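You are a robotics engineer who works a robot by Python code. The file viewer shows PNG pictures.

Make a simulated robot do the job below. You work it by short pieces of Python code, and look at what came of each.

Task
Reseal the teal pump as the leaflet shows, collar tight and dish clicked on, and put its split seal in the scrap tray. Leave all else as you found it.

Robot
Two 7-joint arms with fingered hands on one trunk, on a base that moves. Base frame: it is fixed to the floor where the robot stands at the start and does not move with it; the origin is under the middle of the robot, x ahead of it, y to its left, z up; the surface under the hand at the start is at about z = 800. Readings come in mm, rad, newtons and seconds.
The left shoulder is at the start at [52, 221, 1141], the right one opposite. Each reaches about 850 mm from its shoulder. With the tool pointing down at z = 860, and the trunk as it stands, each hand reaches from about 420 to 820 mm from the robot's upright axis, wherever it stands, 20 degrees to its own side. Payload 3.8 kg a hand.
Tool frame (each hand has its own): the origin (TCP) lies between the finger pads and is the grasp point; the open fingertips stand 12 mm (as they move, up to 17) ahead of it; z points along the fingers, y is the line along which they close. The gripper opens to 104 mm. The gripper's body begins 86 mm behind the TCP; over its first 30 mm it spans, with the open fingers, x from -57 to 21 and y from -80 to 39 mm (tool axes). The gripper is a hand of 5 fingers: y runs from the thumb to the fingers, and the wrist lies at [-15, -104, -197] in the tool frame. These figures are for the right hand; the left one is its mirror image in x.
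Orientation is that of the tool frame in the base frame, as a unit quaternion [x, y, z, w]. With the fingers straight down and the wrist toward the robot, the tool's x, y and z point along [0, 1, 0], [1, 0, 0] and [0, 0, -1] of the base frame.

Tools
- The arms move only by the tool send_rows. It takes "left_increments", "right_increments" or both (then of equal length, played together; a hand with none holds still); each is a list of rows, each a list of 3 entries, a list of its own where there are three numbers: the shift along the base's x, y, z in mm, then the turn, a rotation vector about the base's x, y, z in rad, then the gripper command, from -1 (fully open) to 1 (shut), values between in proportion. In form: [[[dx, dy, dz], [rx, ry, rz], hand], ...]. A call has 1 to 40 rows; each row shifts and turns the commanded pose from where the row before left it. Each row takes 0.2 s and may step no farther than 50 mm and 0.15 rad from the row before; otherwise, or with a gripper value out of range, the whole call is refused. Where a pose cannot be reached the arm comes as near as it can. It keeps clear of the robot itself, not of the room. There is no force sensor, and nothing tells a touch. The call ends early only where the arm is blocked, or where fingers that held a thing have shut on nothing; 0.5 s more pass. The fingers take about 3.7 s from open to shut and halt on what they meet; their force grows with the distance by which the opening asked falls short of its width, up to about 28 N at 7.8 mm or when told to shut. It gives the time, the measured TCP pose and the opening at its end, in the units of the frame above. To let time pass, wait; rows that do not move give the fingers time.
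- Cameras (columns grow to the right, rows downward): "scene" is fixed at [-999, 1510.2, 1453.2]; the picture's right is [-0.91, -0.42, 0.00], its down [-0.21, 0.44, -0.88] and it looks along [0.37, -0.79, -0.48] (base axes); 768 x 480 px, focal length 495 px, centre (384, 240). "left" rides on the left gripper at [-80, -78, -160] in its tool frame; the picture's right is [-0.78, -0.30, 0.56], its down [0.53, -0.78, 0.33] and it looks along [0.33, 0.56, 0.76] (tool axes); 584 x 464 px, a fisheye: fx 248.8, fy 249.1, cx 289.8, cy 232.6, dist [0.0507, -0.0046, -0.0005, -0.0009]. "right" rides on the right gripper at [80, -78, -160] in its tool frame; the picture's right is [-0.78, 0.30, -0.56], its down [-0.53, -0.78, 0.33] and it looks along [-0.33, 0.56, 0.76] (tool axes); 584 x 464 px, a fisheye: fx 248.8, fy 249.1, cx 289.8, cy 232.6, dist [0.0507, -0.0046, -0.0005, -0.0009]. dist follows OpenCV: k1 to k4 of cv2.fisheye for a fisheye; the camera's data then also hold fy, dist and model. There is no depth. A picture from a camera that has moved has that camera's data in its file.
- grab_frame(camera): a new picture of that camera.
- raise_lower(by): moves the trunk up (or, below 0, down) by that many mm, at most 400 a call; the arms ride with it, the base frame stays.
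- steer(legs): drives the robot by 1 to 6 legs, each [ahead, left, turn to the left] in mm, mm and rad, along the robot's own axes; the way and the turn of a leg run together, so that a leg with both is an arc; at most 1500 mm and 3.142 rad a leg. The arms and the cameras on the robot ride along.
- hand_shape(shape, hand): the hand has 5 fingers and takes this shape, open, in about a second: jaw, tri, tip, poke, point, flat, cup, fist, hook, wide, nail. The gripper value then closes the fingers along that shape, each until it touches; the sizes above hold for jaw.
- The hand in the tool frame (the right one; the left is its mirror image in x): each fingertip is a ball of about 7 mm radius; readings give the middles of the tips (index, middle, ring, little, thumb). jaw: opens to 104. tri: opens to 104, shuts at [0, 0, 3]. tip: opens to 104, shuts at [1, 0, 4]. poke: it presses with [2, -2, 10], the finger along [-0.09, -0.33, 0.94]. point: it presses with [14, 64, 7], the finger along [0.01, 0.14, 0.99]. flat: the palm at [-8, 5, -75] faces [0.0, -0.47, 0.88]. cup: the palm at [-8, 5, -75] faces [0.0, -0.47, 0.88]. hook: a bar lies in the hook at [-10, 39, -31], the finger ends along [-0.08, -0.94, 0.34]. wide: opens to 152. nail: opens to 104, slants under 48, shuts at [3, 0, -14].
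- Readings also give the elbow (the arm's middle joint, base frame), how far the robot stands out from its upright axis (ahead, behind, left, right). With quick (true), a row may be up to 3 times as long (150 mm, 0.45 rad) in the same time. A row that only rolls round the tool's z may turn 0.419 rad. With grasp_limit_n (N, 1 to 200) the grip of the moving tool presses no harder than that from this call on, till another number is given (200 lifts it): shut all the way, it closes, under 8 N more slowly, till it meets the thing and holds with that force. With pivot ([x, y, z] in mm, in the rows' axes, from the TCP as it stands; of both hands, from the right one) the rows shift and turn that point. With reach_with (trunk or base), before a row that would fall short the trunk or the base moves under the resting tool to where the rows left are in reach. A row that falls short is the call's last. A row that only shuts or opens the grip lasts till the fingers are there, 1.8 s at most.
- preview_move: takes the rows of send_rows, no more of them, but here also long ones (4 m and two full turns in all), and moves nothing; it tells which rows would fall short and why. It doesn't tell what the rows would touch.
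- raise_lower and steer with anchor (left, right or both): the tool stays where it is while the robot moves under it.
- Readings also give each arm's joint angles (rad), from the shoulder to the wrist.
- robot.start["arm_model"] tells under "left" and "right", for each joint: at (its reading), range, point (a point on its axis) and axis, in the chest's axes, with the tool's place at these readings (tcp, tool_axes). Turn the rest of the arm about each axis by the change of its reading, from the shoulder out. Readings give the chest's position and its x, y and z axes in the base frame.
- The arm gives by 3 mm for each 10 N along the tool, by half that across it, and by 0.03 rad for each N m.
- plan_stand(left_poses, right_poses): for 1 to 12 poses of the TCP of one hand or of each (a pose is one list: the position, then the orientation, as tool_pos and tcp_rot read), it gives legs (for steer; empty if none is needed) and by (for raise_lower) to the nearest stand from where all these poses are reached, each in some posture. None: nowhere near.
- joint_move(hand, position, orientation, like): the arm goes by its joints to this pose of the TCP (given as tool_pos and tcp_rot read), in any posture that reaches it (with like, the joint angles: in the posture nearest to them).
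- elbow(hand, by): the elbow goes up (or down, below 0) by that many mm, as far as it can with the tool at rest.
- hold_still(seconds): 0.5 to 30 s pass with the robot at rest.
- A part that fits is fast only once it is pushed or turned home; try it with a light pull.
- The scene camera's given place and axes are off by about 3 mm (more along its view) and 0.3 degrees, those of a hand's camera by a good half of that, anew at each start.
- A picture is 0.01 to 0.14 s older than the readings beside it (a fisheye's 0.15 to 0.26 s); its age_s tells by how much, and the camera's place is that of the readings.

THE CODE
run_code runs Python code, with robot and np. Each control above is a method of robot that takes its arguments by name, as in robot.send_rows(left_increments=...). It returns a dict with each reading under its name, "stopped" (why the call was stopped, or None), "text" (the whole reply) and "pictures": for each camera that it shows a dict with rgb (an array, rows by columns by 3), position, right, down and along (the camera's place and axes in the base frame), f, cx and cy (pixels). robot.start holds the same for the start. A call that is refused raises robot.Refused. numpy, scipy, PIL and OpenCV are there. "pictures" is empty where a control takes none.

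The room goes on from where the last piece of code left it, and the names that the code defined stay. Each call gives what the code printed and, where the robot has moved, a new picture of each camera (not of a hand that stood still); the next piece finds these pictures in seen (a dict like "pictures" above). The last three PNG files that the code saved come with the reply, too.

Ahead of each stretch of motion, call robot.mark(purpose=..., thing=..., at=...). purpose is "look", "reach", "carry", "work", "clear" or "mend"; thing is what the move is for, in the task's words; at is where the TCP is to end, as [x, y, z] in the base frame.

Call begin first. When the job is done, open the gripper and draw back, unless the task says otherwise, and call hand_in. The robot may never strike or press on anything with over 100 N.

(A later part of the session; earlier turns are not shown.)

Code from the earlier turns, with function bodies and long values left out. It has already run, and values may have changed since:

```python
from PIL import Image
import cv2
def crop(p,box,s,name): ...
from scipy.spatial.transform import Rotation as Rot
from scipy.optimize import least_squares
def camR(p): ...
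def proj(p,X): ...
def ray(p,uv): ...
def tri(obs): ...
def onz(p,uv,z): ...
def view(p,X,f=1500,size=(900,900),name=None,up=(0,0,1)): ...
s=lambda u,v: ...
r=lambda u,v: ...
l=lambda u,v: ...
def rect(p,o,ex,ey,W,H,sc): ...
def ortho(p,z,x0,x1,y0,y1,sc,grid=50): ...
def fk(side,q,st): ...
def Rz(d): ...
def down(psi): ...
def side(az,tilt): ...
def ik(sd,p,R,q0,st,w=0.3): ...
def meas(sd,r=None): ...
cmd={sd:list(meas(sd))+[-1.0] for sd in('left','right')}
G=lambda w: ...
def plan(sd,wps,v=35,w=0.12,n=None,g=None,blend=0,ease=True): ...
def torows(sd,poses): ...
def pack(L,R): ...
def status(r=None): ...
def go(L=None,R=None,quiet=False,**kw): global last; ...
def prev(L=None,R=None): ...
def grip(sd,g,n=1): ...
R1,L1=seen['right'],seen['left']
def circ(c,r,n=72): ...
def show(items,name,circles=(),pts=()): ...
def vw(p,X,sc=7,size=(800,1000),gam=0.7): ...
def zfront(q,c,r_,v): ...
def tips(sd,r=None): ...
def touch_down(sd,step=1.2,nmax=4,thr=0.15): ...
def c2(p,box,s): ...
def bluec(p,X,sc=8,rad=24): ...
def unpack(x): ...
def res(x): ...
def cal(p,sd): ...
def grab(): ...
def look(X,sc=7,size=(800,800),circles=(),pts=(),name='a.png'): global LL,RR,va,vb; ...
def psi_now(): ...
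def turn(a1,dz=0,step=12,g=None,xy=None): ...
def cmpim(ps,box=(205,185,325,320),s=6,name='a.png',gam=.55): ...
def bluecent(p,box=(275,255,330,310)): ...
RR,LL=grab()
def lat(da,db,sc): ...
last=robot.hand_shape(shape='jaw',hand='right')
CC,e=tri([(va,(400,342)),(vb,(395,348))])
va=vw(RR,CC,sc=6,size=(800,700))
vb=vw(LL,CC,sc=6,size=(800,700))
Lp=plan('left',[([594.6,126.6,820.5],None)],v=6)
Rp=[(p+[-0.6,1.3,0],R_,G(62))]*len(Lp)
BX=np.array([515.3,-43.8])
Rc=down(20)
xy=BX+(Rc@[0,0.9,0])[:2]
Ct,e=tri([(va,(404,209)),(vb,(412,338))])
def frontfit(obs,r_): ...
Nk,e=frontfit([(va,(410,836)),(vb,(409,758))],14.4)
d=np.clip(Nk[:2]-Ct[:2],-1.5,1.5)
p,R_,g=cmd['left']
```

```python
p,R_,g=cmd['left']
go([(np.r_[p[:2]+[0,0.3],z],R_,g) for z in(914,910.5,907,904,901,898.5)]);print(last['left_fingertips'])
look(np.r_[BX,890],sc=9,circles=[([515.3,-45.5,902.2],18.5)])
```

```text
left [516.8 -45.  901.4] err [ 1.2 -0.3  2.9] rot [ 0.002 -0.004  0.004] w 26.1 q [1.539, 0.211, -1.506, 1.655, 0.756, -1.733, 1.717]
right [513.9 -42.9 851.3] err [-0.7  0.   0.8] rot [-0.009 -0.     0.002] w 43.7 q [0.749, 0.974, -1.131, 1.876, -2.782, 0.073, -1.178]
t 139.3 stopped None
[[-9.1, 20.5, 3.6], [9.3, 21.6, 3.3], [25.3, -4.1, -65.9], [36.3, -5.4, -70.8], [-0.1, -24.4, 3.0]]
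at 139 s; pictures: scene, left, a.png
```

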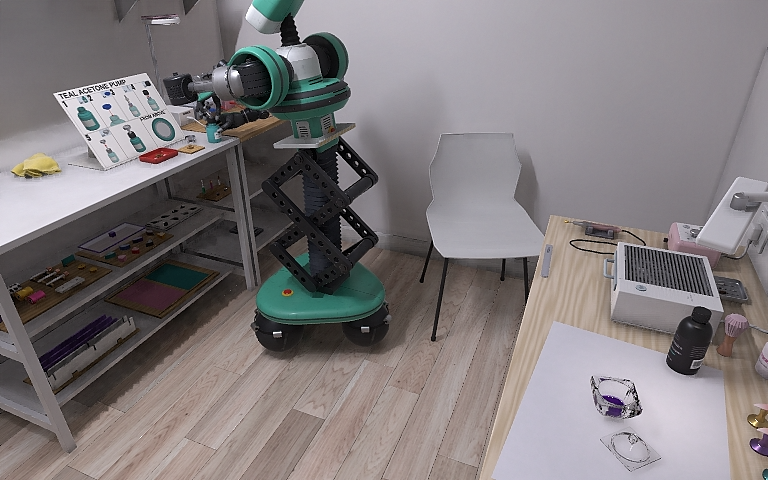

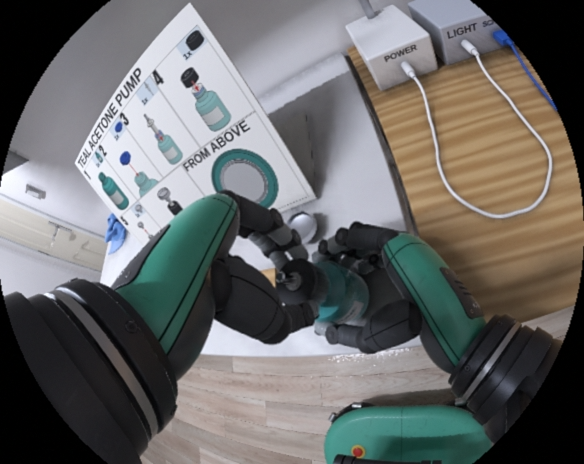

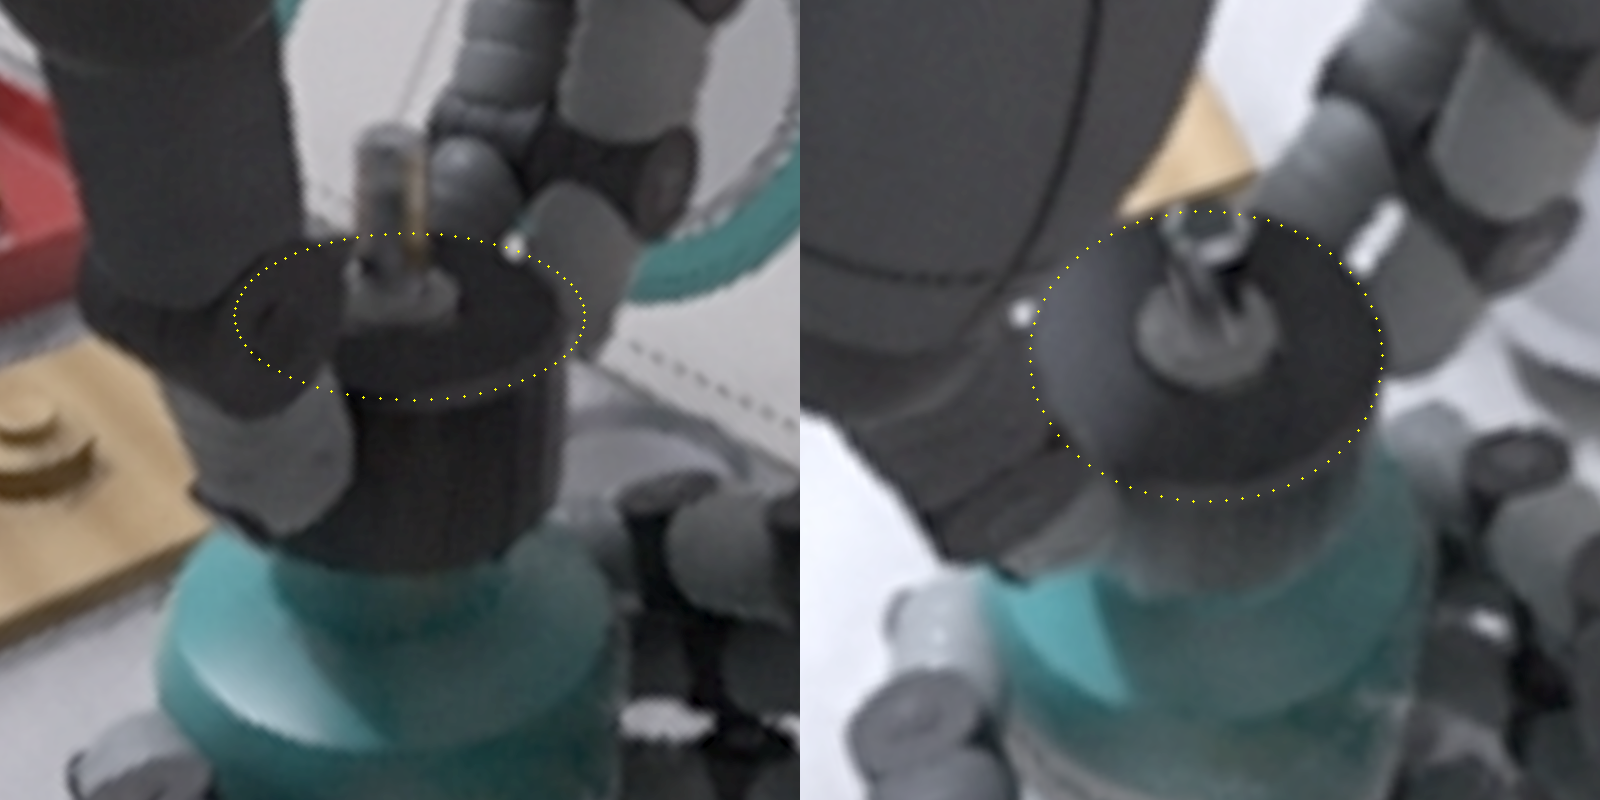

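```python
AX=np.array([515.3,-44.7])
def turn2(a1,dz=0,step=12,g=None):
    ps=turn(a1,dz,step,g)
    return [(np.r_[AX+0.8*R_[:2,1],p[2]],R_,g_) for p,R_,g_ in ps]
robot.mark(purpose='work',thing='collar',at=[*AX,892])
Ra=RR
go(turn2(-140,-0.3,step=12));print(last['left_fingertips'],cmd['left'][0])
look(np.r_[BX,890],sc=9,circles=[([515.3,-44.7,902.2],18.5)])
```

```text
left [513.3 -44.9 900.6] err [-1.4  0.3  2.4] rot [-0.001 -0.002  0.004] w 26.1 q [1.538, 0.066, -1.34, 0.833, 1.936, -1.674, -1.655]
right [514.2 -42.8 851.6] err [-0.4  0.1  1.1] rot [-0.004 -0.002 -0.003] w 43.7 q [0.731, 0.97, -1.114, 1.878, -2.787, 0.075, -1.178]
t 142.7 stopped None
[[-9.1, 20.5, 3.6], [9.0, 20.4, 2.3], [25.3, -4.1, -65.9], [36.3, -5.4, -70.8], [-1.4, -25.5, 2.8]] [514.68716445 -45.21423009 898.2       ]
at 143 s; pictures: scene, left, a.png
```

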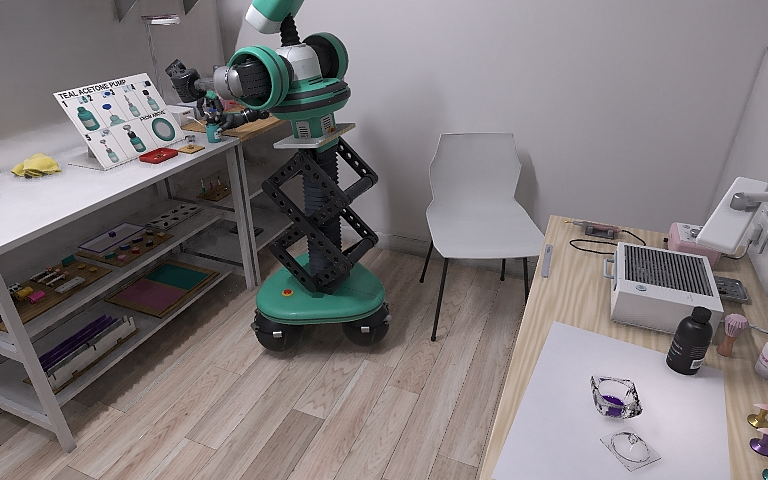

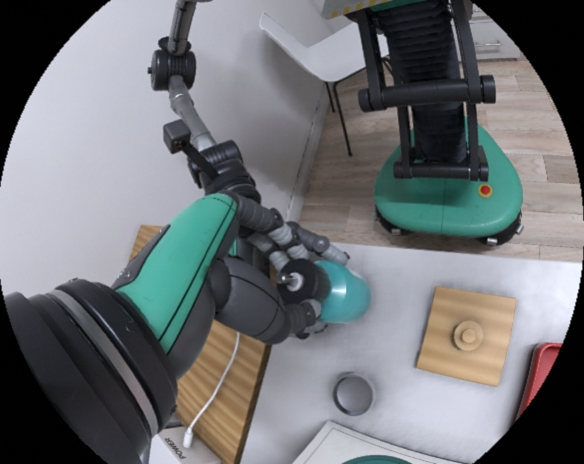

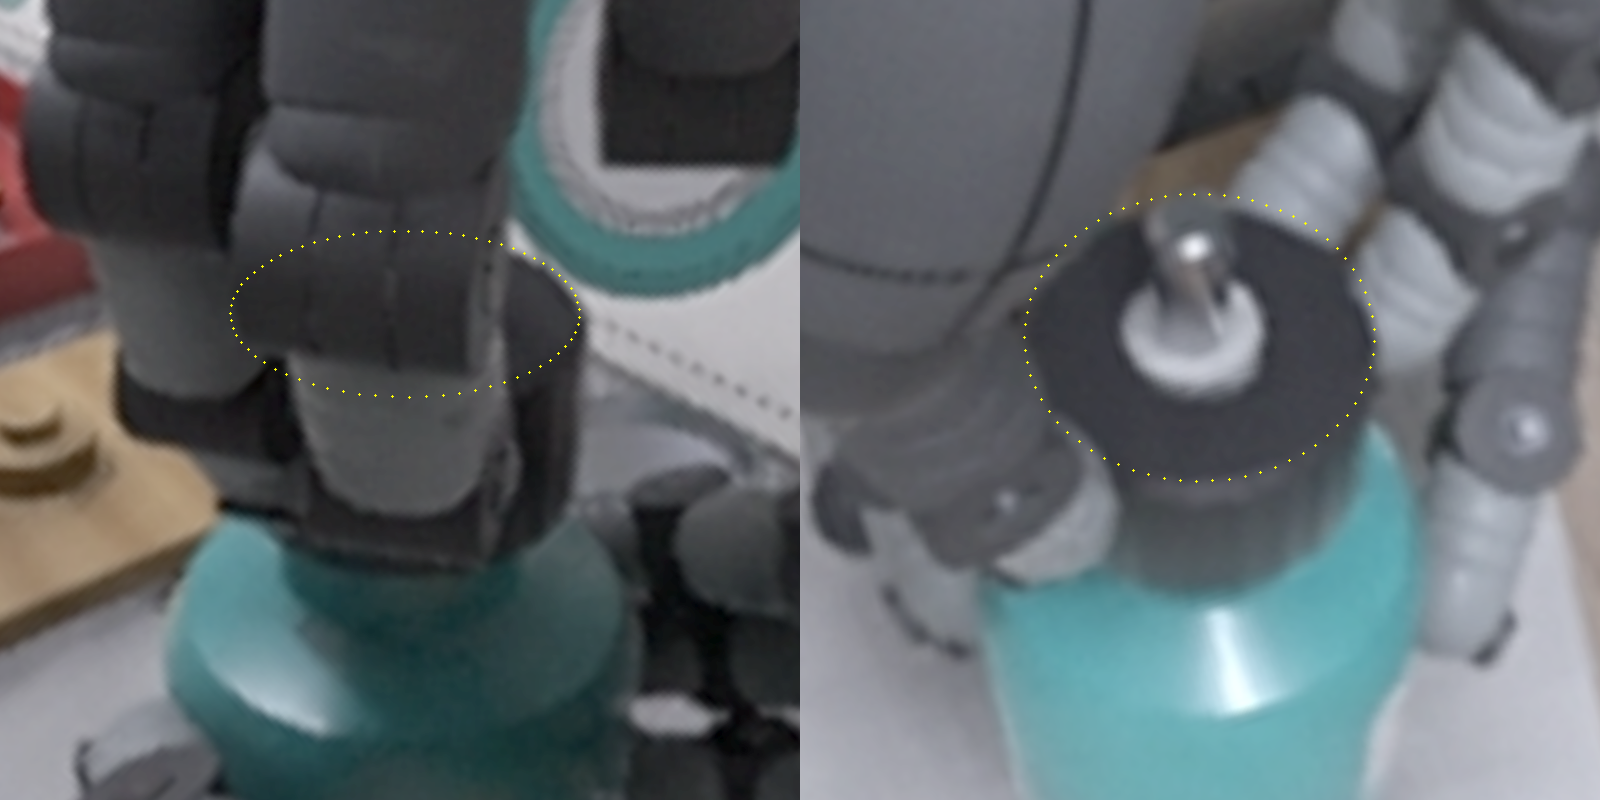

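```python
hist=[Ra];histL=[LL]
def stroke(zg,a1=-140,dz=-2.3,step=14):
    global RR,LL
    p,R_,g=cmd['left']
    go([(p+[0,0,1],R_,g),(p+[0,0,1],R_,G(50))],quiet=True)
    go(turn2(20,zg-cmd['left'][0][2],step=20),quiet=True)
    go(grip('left',1.0));print(last['left_fingertips'])
    RR,LL=grab();hist.append(RR)
    go(turn2(a1,dz,step=step));print(last['left_fingertips'],cmd['left'][0].round(1))
    RR,LL=grab();histL.append(LL)
stroke(897)
cmpim(hist[-2:]);cmpim(histL[-2:],box=(265,240,385,335),name='b.png')
```

```text
left [516.6 -44.6 895.9] err [ 0.5 -0.2 -1.1] rot [-0.002  0.004 -0.001] w 27.3 q [1.55, 0.216, -1.531, 1.656, 0.77, -1.71, 1.731]
right [514.  -44.4 851.7] err [-0.6 -1.5  1.2] rot [-0.003  0.001 -0.002] w 43.4 q [0.731, 0.969, -1.115, 1.878, -2.787, 0.075, -1.178]
t 148.3 stopped None
[[-8.8, 20.4, 3.8], [7.8, 20.0, 3.7], [24.9, -6.7, -60.3], [36.7, -7.9, -66.0], [-1.0, -26.0, 2.9]]
left [514.5 -45.1 895.5] err [-0.2  0.1  0.8] rot [-0.006  0.001 -0.001] w 26.4 q [1.524, 0.058, -1.337, 0.813, 1.925, -1.676, -1.674]
right [515.5 -43.9 850.1] err [ 0.9 -1.  -0.4] rot [-0.004 -0.    -0.001] w 43.4 q [0.733, 0.967, -1.117, 1.873, -2.786, 0.073, -1.178]
t 151.3 stopped None
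[[-9.0, 19.0, 4.0], [8.2, 21.3, 3.8], [25.6, -3.8, -65.9], [37.1, -5.1, -71.3], [-1.0, -26.0, 2.9]] [514.7 -45.2 894.7]
at 151 s; pictures: scene, left, a.png, b.png
```

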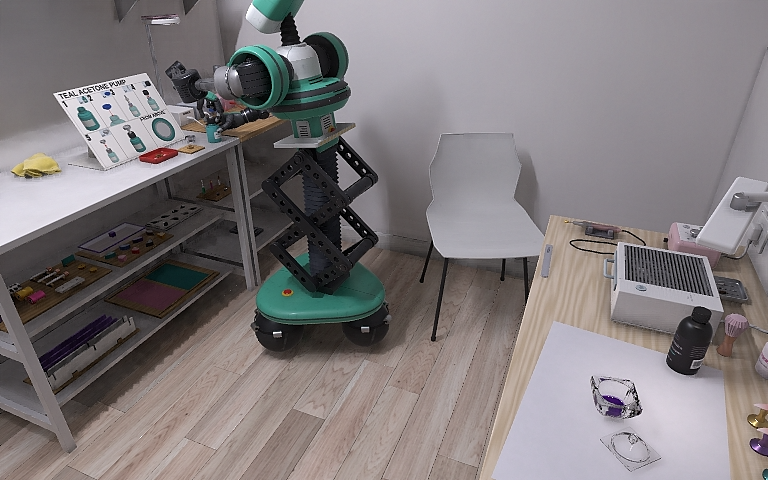

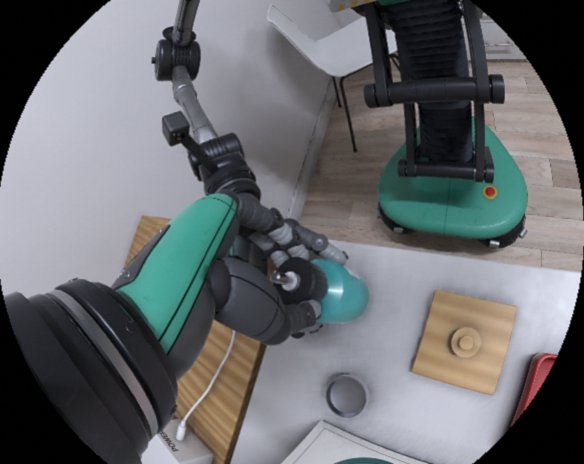

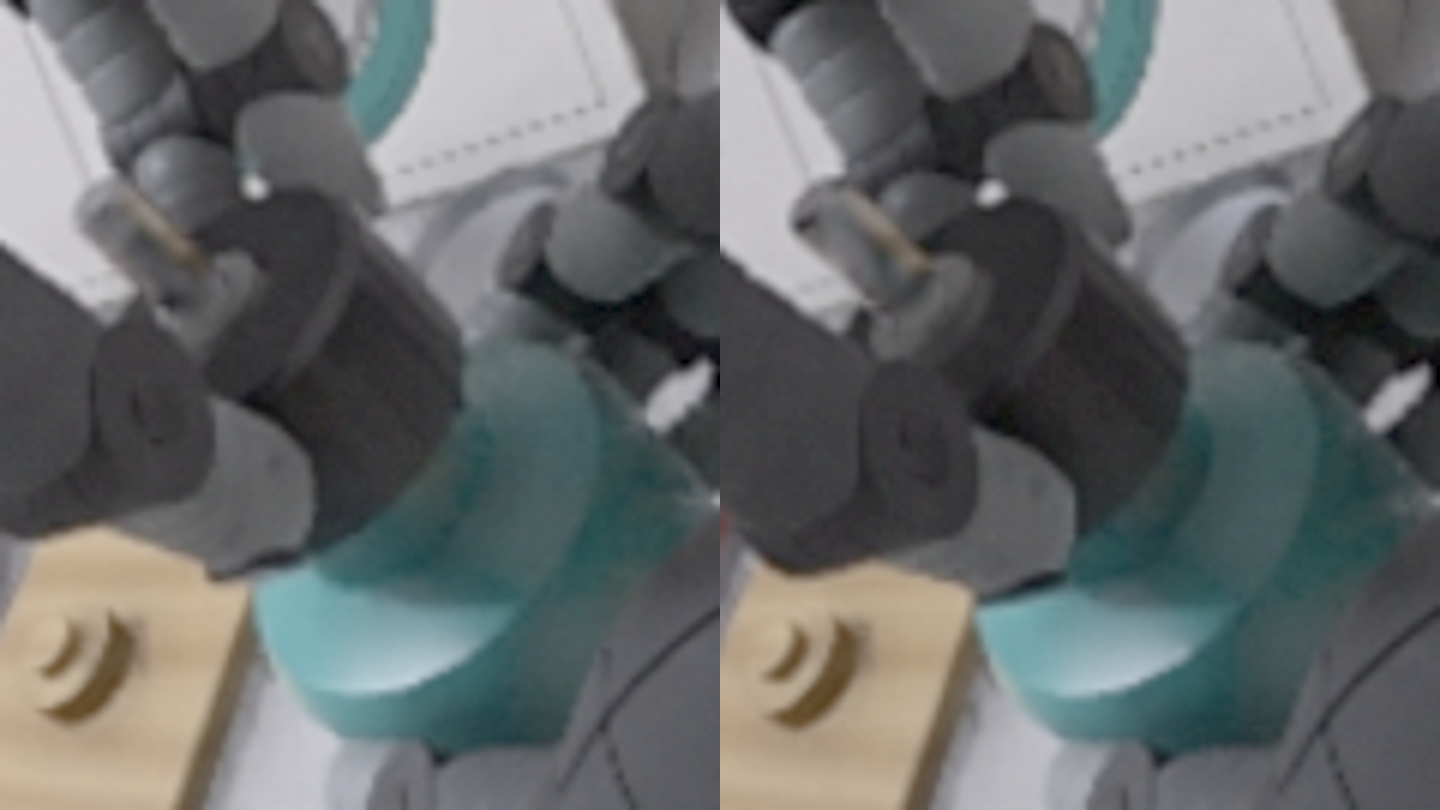

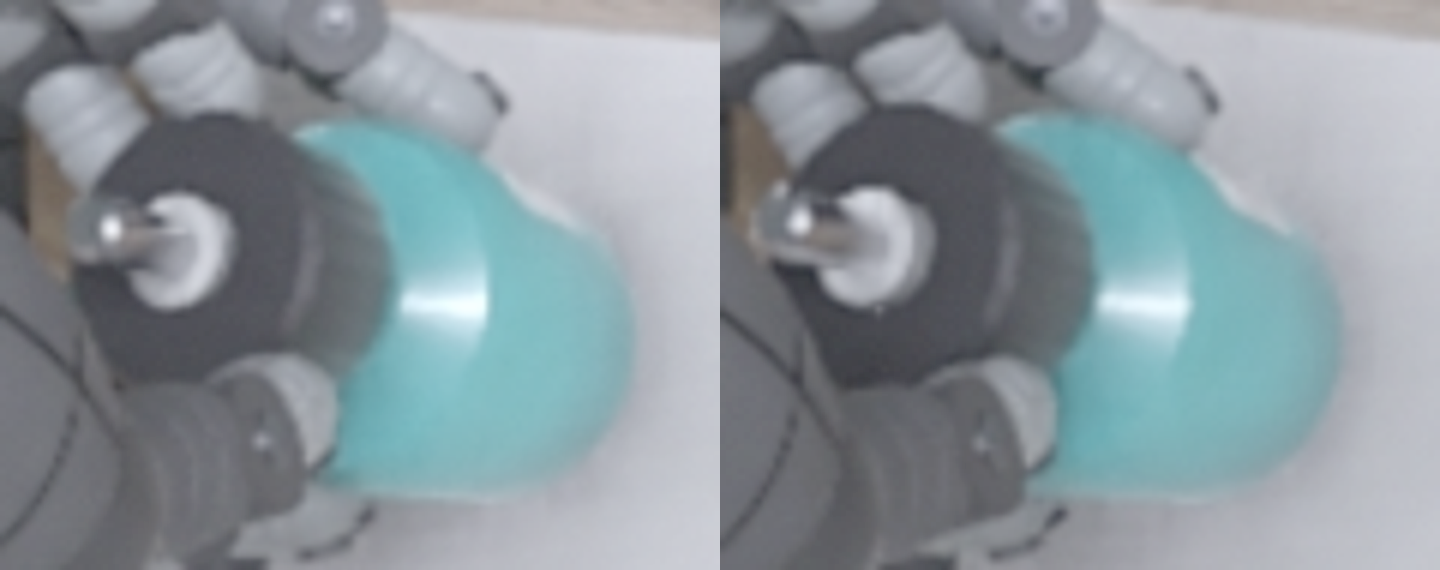

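```python
stroke(895.5)
e=Rot.from_matrix(meas('left')[1]@cmd['left'][1].T).as_rotvec()
if abs(e[2])<0.01: stroke(894)
cmpim(hist[-2:]);cmpim(histL[-2:],box=(265,240,385,335),name='b.png')
```

```text
left [516.5 -43.3 896.1] err [0.4 1.1 0.6] rot [-0.002 -0.003 -0.001] w 27.4 q [1.548, 0.218, -1.536, 1.66, 0.768, -1.709, 1.737]
right [514.3 -44.2 850.7] err [-0.3 -1.3  0.2] rot [-0.004 -0.002  0.001] w 43.3 q [0.733, 0.967, -1.117, 1.874, -2.787, 0.073, -1.178]
t 157.1 stopped None
[[-10.5, 20.1, 4.2], [10.4, 21.0, 3.3], [24.5, -7.3, -60.7], [36.5, -7.1, -66.1], [0.3, -24.0, 3.1]]
left [515.9 -45.7 893.6] err [ 1.2 -0.5  0.4] rot [ 0.001 -0.003  0.002] w 26.5 q [1.536, 0.059, -1.358, 0.817, 1.943, -1.665, -1.67]
right [514.5 -44.7 851.1] err [-0.1 -1.8  0.6] rot [-0.001 -0.003 -0.001] w 43.3 q [0.731, 0.969, -1.114, 1.876, -2.787, 0.073, -1.178]
t 160.1 stopped None
[[-10.5, 18.6, 4.8], [7.9, 21.1, 4.1], [24.7, -4.1, -65.1], [37.0, -6.4, -70.0], [-1.5, -23.2, 2.8]] [514.7 -45.2 893.2]
left [515.1 -44.3 892.5] err [-1.   0.1 -1.5] rot [-0.002  0.004 -0.001] w 28.6 q [1.557, 0.218, -1.546, 1.658, 0.78, -1.7, 1.744]
right [514.  -44.2 851. ] err [-0.6 -1.3  0.5] rot [-0.    -0.    -0.001] w 43.4 q [0.733, 0.969, -1.117, 1.876, -2.786, 0.073, -1.178]
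t 165.8 stopped None
[[-9.1, 20.4, 4.5], [8.5, 21.5, 4.5], [24.6, -7.3, -60.9], [36.0, -8.6, -66.1], [-0.4, -24.3, 3.1]]
left [516.3 -45.6 892.8] err [ 1.6 -0.4  1.1] rot [-0.01  -0.002 -0.001] w 24.8 q [1.529, 0.063, -1.356, 0.817, 1.944, -1.66, -1.679]
right [514.7 -45.1 851.2] err [ 0.1 -2.2  0.7] rot [-0.001  0.001 -0.002] w 43.4 q [0.733, 0.969, -1.117, 1.876, -2.786, 0.073, -1.176]
t 168.8 stopped None
[[-9.1, 20.4, 4.5], [10.7, 21.0, 3.6], [25.1, -5.1, -66.1], [37.1, -5.6, -70.0], [-1.6, -24.1, 2.7]] [514.7 -45.2 891.7]
at 169 s; pictures: scene, a.png, b.png
```

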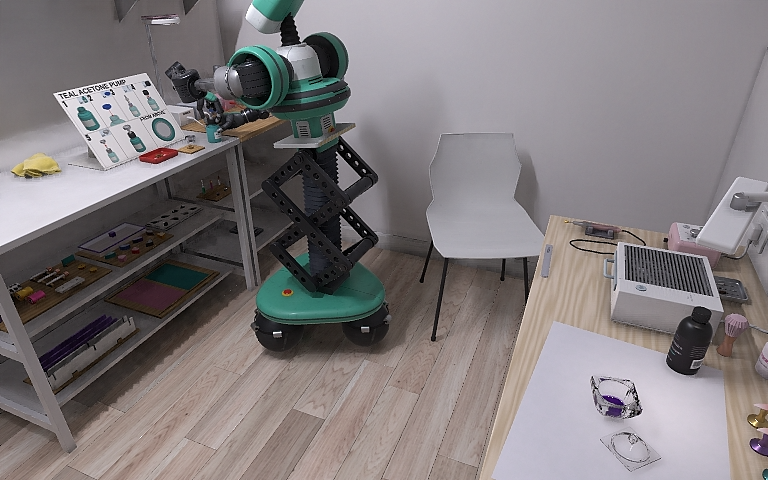

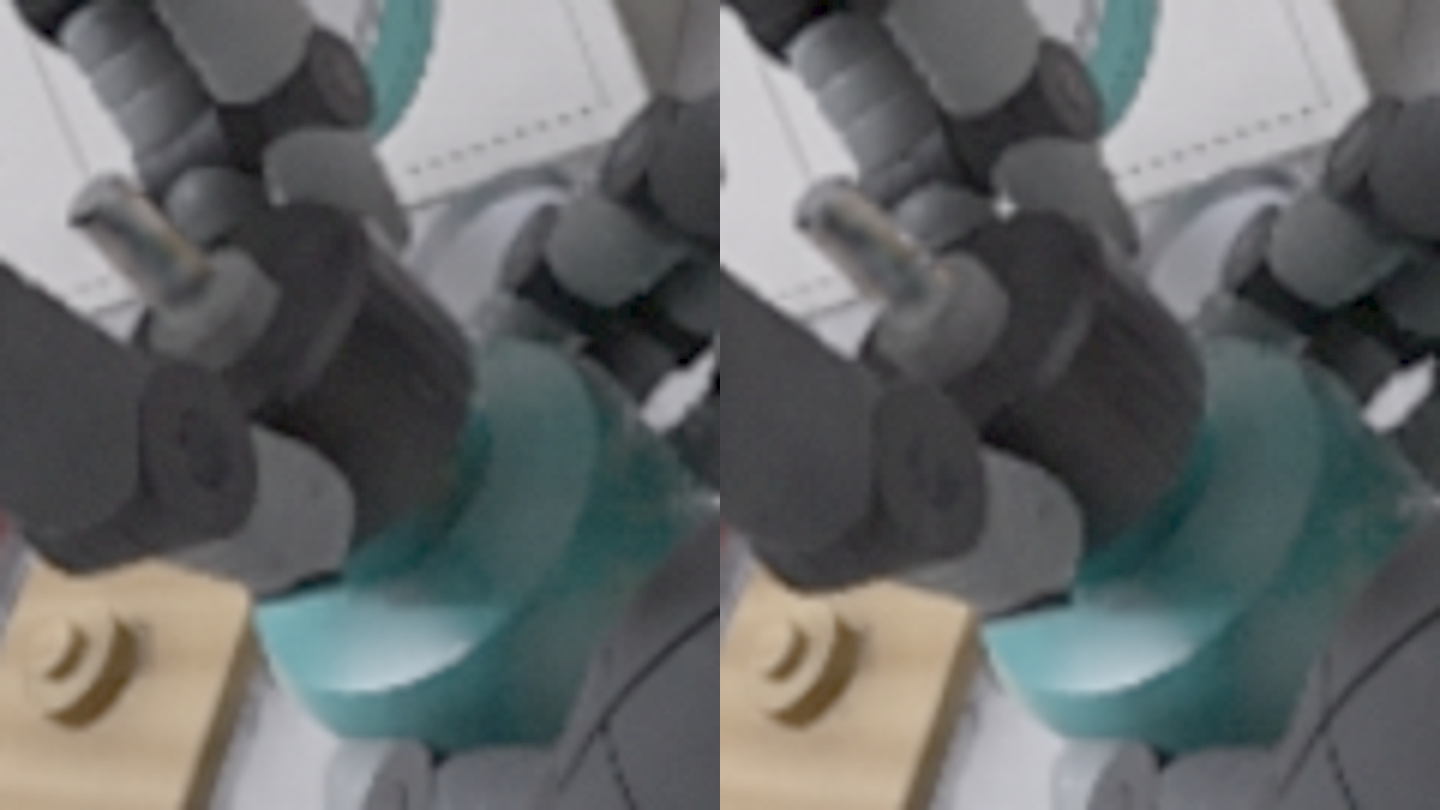

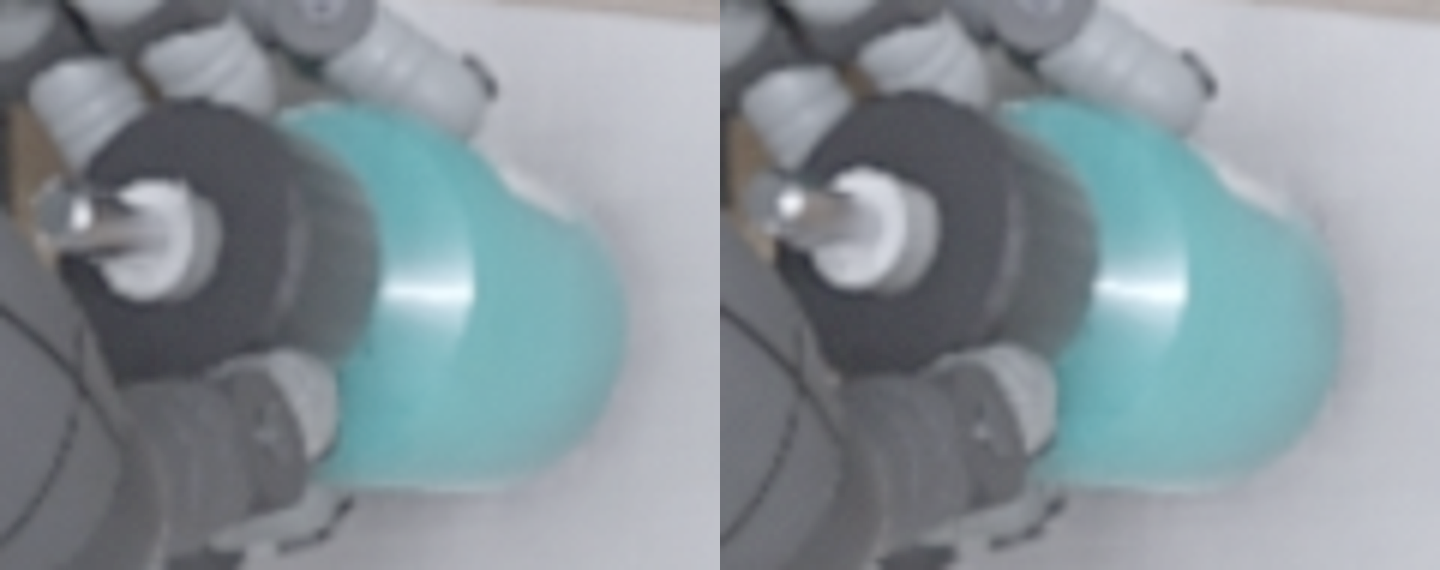

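```python
stroke(892,a1=-40,dz=-1,step=12)
def yawerr():
    return [Rot.from_matrix(meas(s_)[1]@cmd[s_][1].T).as_rotvec()[2] for s_ in('left','right')]
print(last['right_fingertips'])
seq=[(RR,LL)]
for a in(-60,-80):
    if yawerr()[0]>0.012: break
    go(turn2(a,-0.2,step=10));print(last['left_fingertips'],last['right_fingertips'])
    seq.append(grab())
RR,LL=seq[-1]
cmpim([s_[0] for s_ in seq],s=5);cmpim([s_[1] for s_ in seq],box=(265,240,385,335),s=5,name='b.png')
```

```text
left [514.9 -44.6 891.9] err [-1.2 -0.2 -0.1] rot [ 0.002 -0.004  0.004] w 26.3 q [1.559, 0.213, -1.555, 1.656, 0.775, -1.702, 1.752]
right [514.6 -44.2 850.9] err [ 0.  -1.3  0.4] rot [-0.003 -0.001 -0.002] w 43.4 q [0.733, 0.97, -1.117, 1.878, -2.787, 0.075, -1.178]
t 174.4 stopped None
[[-11.0, 19.8, 3.5], [9.1, 21.6, 4.3], [25.3, -6.7, -60.3], [36.0, -8.8, -67.1], [-0.2, -24.0, 3.0]]
left [514.5 -44.8 891.5] err [-1.4  0.4  0.5] rot [0.005 0.004 0.003] w 25.9 q [1.587, 0.504, -1.567, 1.772, 1.051, -1.011, 0.696]
right [515.  -44.5 851. ] err [ 0.4 -1.6  0.5] rot [-0.002 -0.001 -0.003] w 43.4 q [0.733, 0.97, -1.115, 1.88, -2.787, 0.077, -1.176]
t 176.0 stopped None
[[-11.0, 19.8, 3.5], [9.1, 21.0, 3.9], [24.6, -3.8, -65.9], [37.2, -6.0, -70.5], [-0.2, -24.0, 3.0]] [515.9 -45.2 891. ]
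[[5.4, 32.0, 3.9], [-11.0, 33.1, 3.6], [-27.5, 31.9, 0.4], [-43.1, 28.0, -12.1], [-0.2, -32.0, 2.9]]
left [516.1 -46.5 890.1] err [ 0.4 -1.1 -0.7] rot [-0.002 -0.001  0.002] w 25.8 q [1.564, 0.518, -1.532, 1.679, 1.344, -0.906, 0.147]
right [514.2 -45.1 850.6] err [-0.4 -2.2  0.1] rot [-0.002 -0.001 -0.003] w 43.4 q [0.735, 0.972, -1.115, 1.88, -2.786, 0.075, -1.176]
t 176.9 stopped None
[[-11.0, 19.8, 3.5], [9.1, 21.0, 3.9], [24.6, -3.8, -65.9], [37.2, -6.0, -70.5], [-1.2, -24.0, 2.1]] [[5.4, 32.0, 3.9], [-11.0, 33.1, 3.6], [-27.5, 31.9, 0.4], [-43.1, 28.0, -12.1], [-0.2, -32.0, 2.9]]
left [515.8 -45.7 890.3] err [ 0.4 -0.2 -0.3] rot [ 0.    -0.002 -0.   ] w 25.8 q [1.529, 0.475, -1.47, 1.527, 1.653, -0.976, -0.431]
right [514.2 -44.9 850.5] err [-0.4 -2.   0. ] rot [-0.002 -0.001 -0.003] w 43.4 q [0.731, 0.97, -1.114, 1.88, -2.787, 0.077, -1.176]
t 178.1 stopped None
[[-11.0, 19.8, 3.5], [8.6, 19.8, 3.8], [24.6, -3.8, -65.9], [37.2, -6.0, -70.5], [-2.1, -23.8, 2.5]] [[5.4, 32.0, 3.9], [-11.0, 33.1, 3.6], [-27.5, 31.9, 0.4], [-43.1, 28.0, -12.1], [-0.2, -32.0, 2.9]]
at 178 s; pictures: scene, left, a.png, b.png
```

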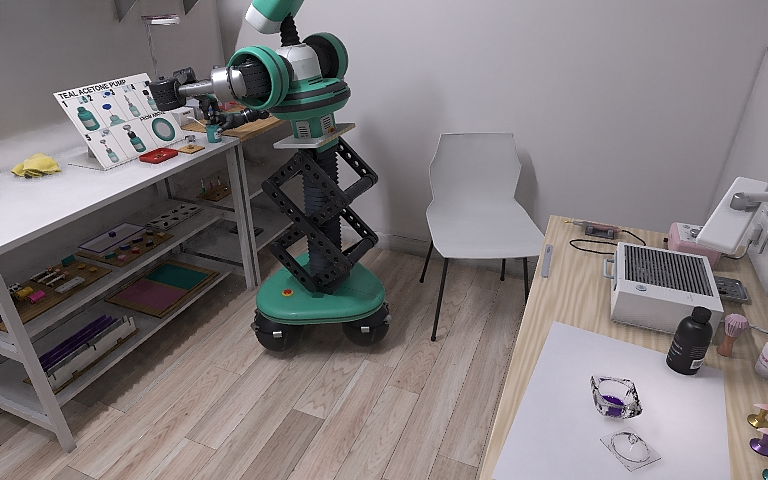

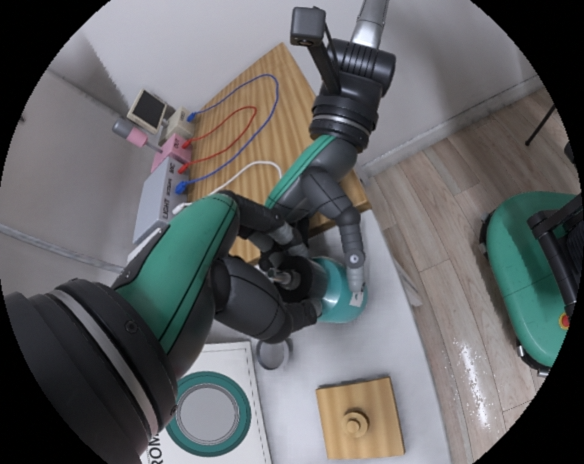

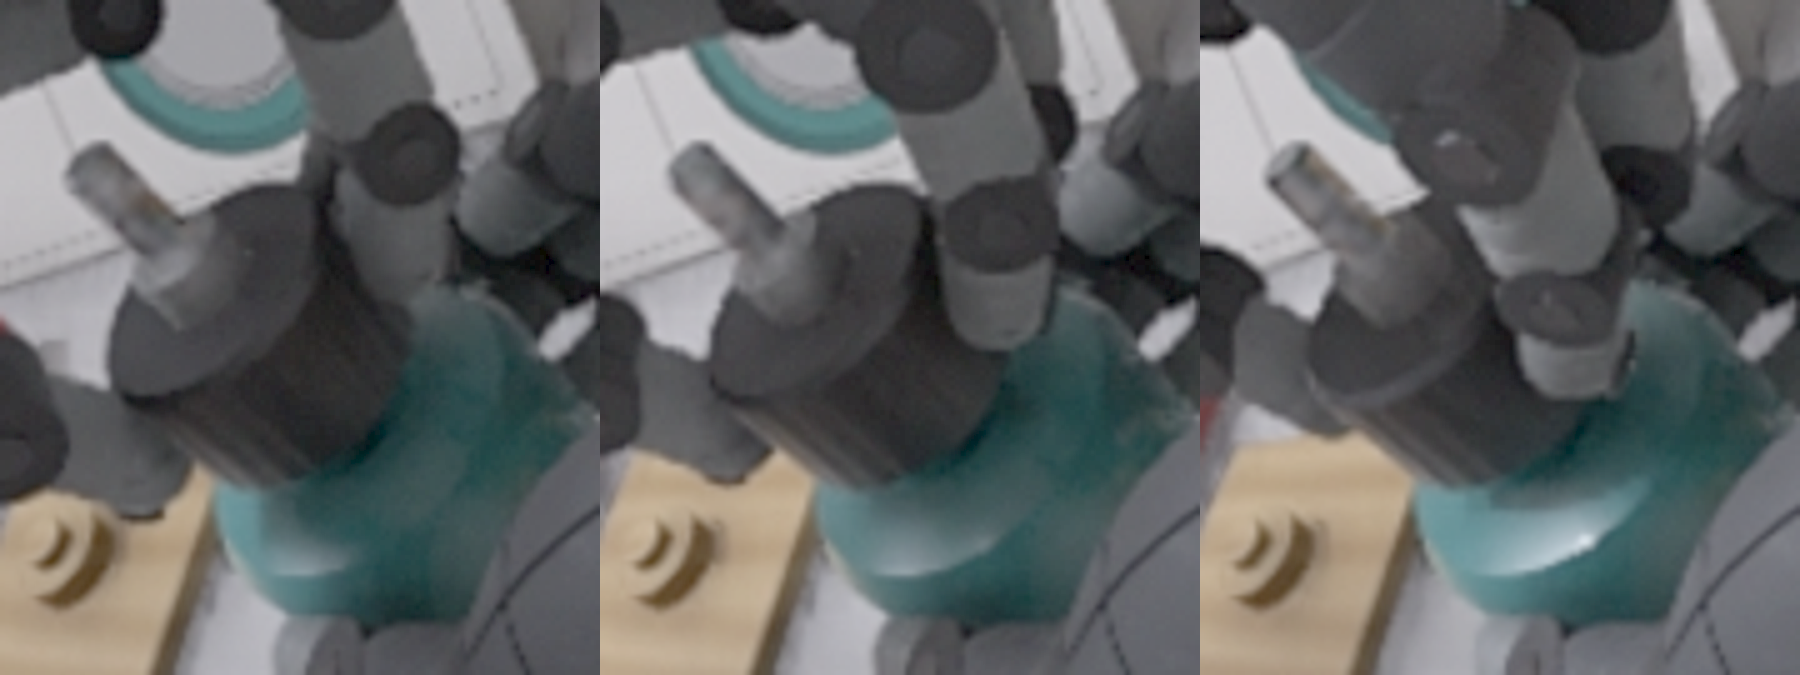

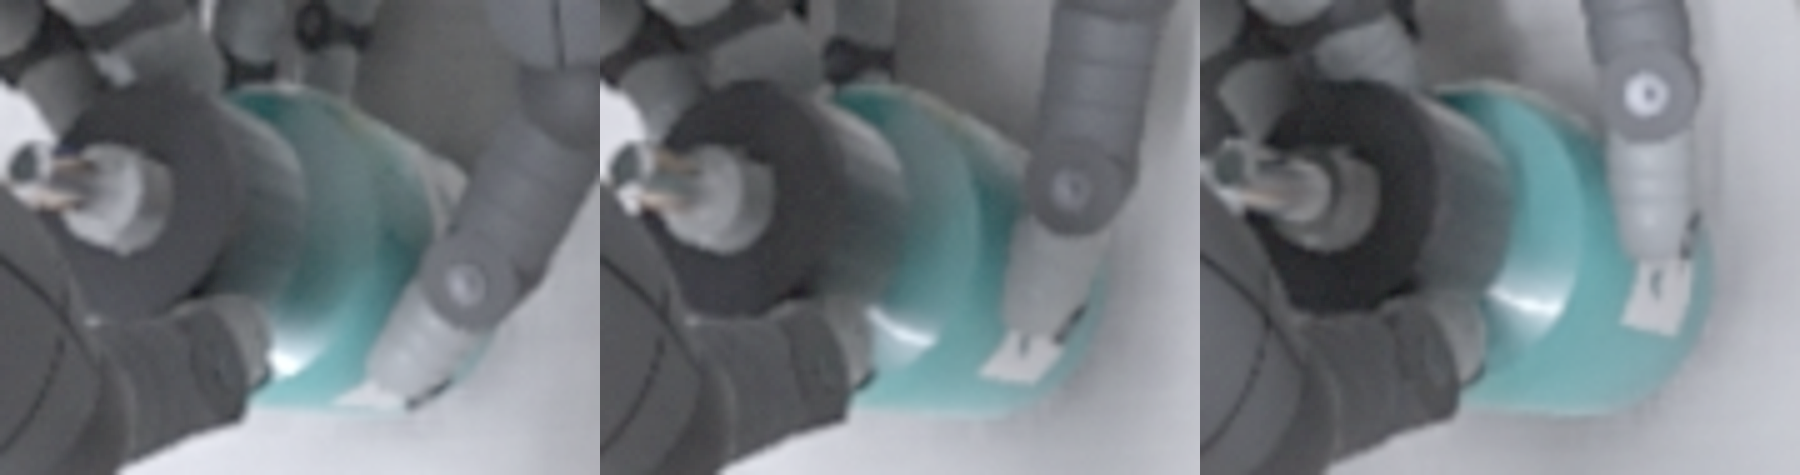

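```python
seq=[seq[-1]]
for a in(-98,-116):
    if yawerr()[0]>0.009: break
    go(turn2(a,-0.2,step=9));print(last['left_fingertips'],last['right_fingertips'])
    seq.append(grab())
RR,LL=seq[-1]
cmpim([s_[0] for s_ in seq],s=5);cmpim([s_[1] for s_ in seq],box=(265,240,385,335),s=5,name='b.png')
```

```text
left [516.3 -45.9 890.4] err [ 1.1 -0.4  0. ] rot [0.    0.002 0.008] w 25.9 q [1.494, 0.382, -1.396, 1.344, 1.82, -1.159, -0.853]
right [514.6 -45.  850.4] err [ 0.  -2.1 -0.1] rot [-0.004 -0.001 -0.005] w 43.4 q [0.724, 0.969, -1.105, 1.88, -2.791, 0.08, -1.178]
t 179.3 stopped None
[[-8.6, 20.7, 3.8], [8.6, 19.8, 3.8], [24.6, -3.8, -65.9], [37.2, -6.0, -70.5], [-3.1, -23.8, 3.8]] [[5.4, 32.0, 3.9], [-11.0, 33.1, 3.6], [-27.5, 31.9, 0.4], [-43.1, 28.0, -12.1], [1.0, -31.4, 3.3]]
left [515.8 -46.2 890.3] err [ 0.9 -0.8  0.1] rot [-0.    -0.002  0.012] w 25.9 q [1.501, 0.265, -1.379, 1.141, 1.925, -1.356, -1.216]
right [514.7 -44.9 850.3] err [ 0.1 -2.  -0.2] rot [-0.004 -0.006 -0.012] w 43.5 q [0.703, 0.962, -1.086, 1.881, -2.8, 0.087, -1.18]
t 180.3 stopped None
[[-8.6, 20.7, 3.8], [8.6, 19.8, 3.8], [24.6, -3.8, -65.9], [37.2, -6.0, -70.5], [-4.0, -23.6, 2.6]] [[5.4, 32.0, 3.9], [-11.3, 32.5, 2.8], [-27.5, 30.5, -0.2], [-43.1, 28.0, -12.1], [1.0, -31.4, 3.3]]
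at 180 s; pictures: scene, left, a.png, b.png
```

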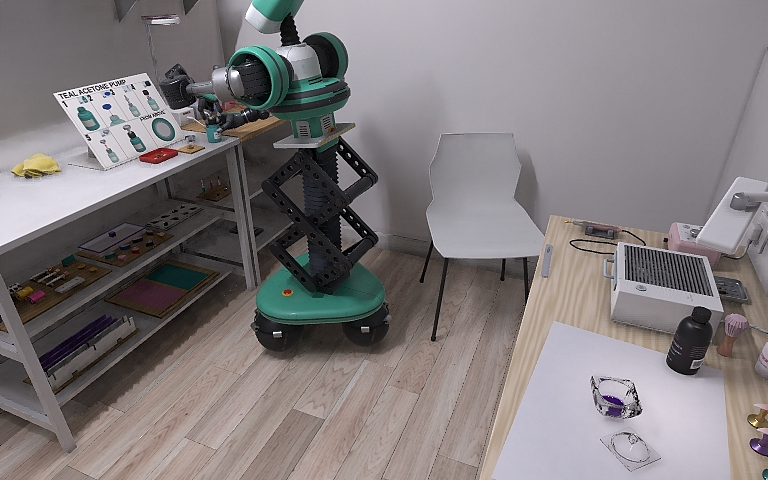

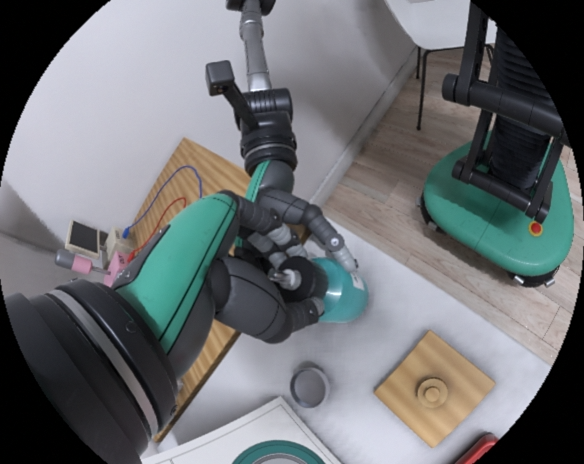

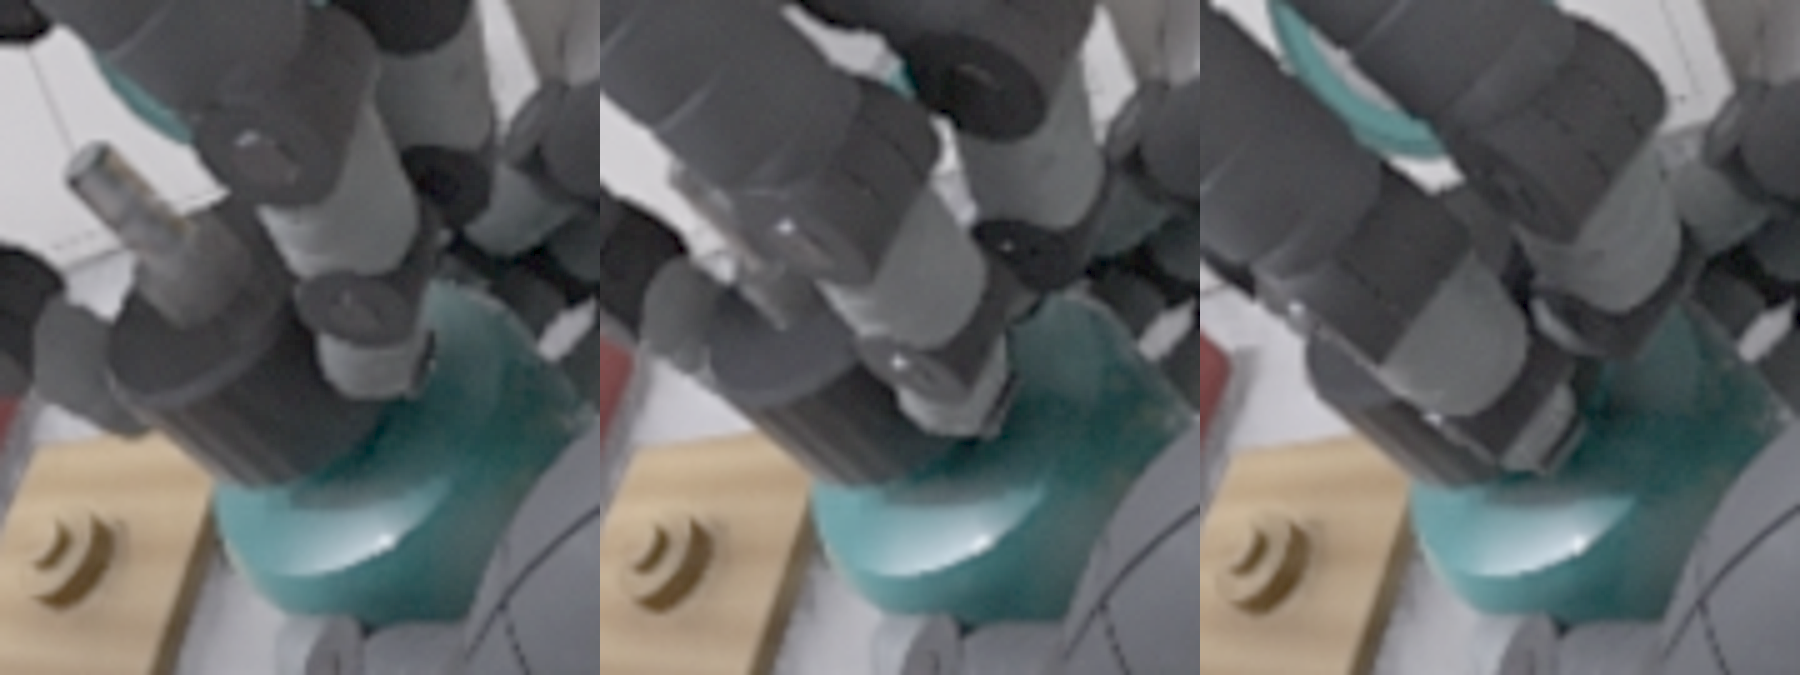

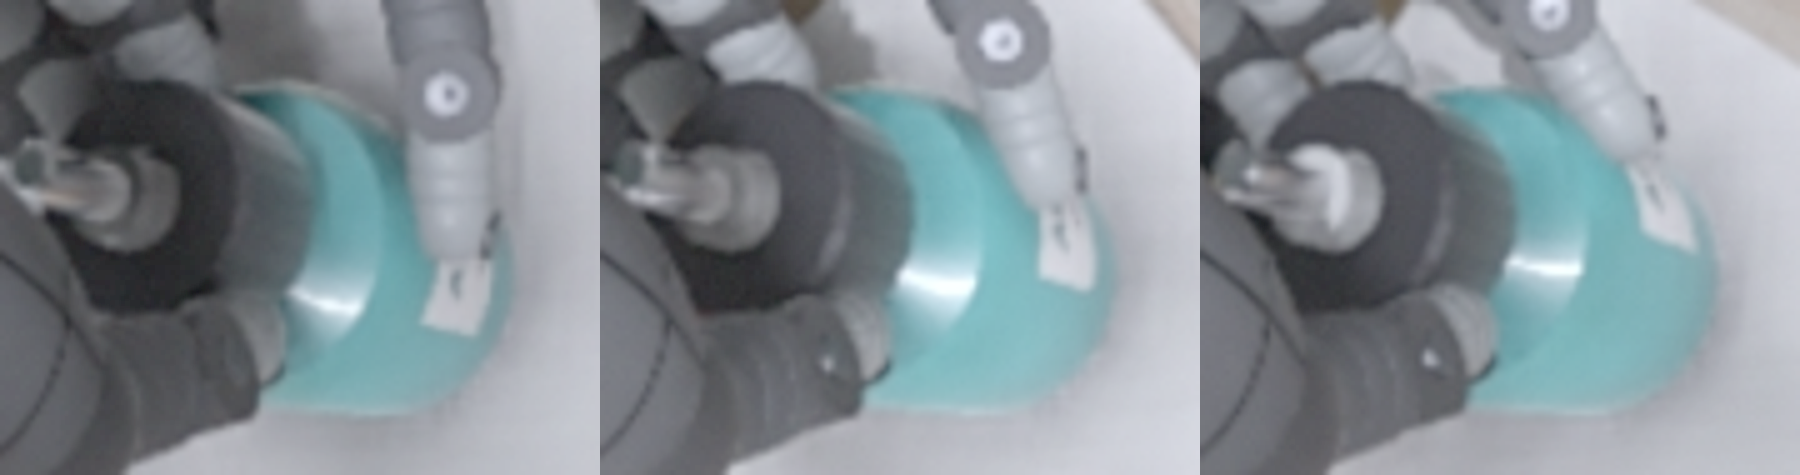

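```python
seq=[seq[-1]]
go(turn2(-128,0,step=6));print(last['left_fingertips'],last['right_fingertips'])
seq.append(grab());RR,LL=seq[-1]
def unwrap(p,c,r_=28,a0=90,a1=230,z0=800,z1=862,s=6):
    aa,zz=np.meshgrid(np.radians(np.arange(a0,a1,1/s)),np.arange(z1,z0,-1/4))
    X=np.stack([c[0]+r_*np.cos(aa),c[1]+r_*np.sin(aa),zz],-1)
    uv=proj(p,X.reshape(-1,3)).reshape(*aa.shape,2).astype(np.float32)
    return cv2.remap(np.ascontiguousarray(p['rgb']),uv[...,0],uv[...,1],cv2.INTER_CUBIC)
Image.fromarray(np.vstack([unwrap(cal(L1,'left'),[516,-44.4])]+[unwrap(s_[1],AX) for s_ in seq])).save('a.png')
cmpim([s_[1] for s_ in seq],box=(265,240,385,335),s=7,name='b.png')
```

```text
left [516.4 -46.5 889.1] err [ 1.6 -1.2 -1.1] rot [0.    0.    0.022] w 25.9 q [1.511, 0.173, -1.367, 0.993, 1.944, -1.499, -1.433]
right [515.9 -44.6 850.8] err [ 1.3 -1.7  0.3] rot [-0.003 -0.002 -0.018] w 42.0 q [0.689, 0.956, -1.068, 1.885, -2.806, 0.096, -1.18]
t 181.3 stopped None
[[-8.6, 20.7, 3.8], [9.5, 18.9, 3.2], [24.6, -3.8, -65.9], [37.2, -6.0, -70.5], [-4.5, -24.1, 3.3]] [[5.4, 32.0, 3.9], [-11.3, 32.5, 2.8], [-27.5, 30.5, -0.2], [-43.1, 28.0, -12.1], [0.7, -33.0, 3.5]]
at 181 s; pictures: scene, left, a.png, b.png
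```

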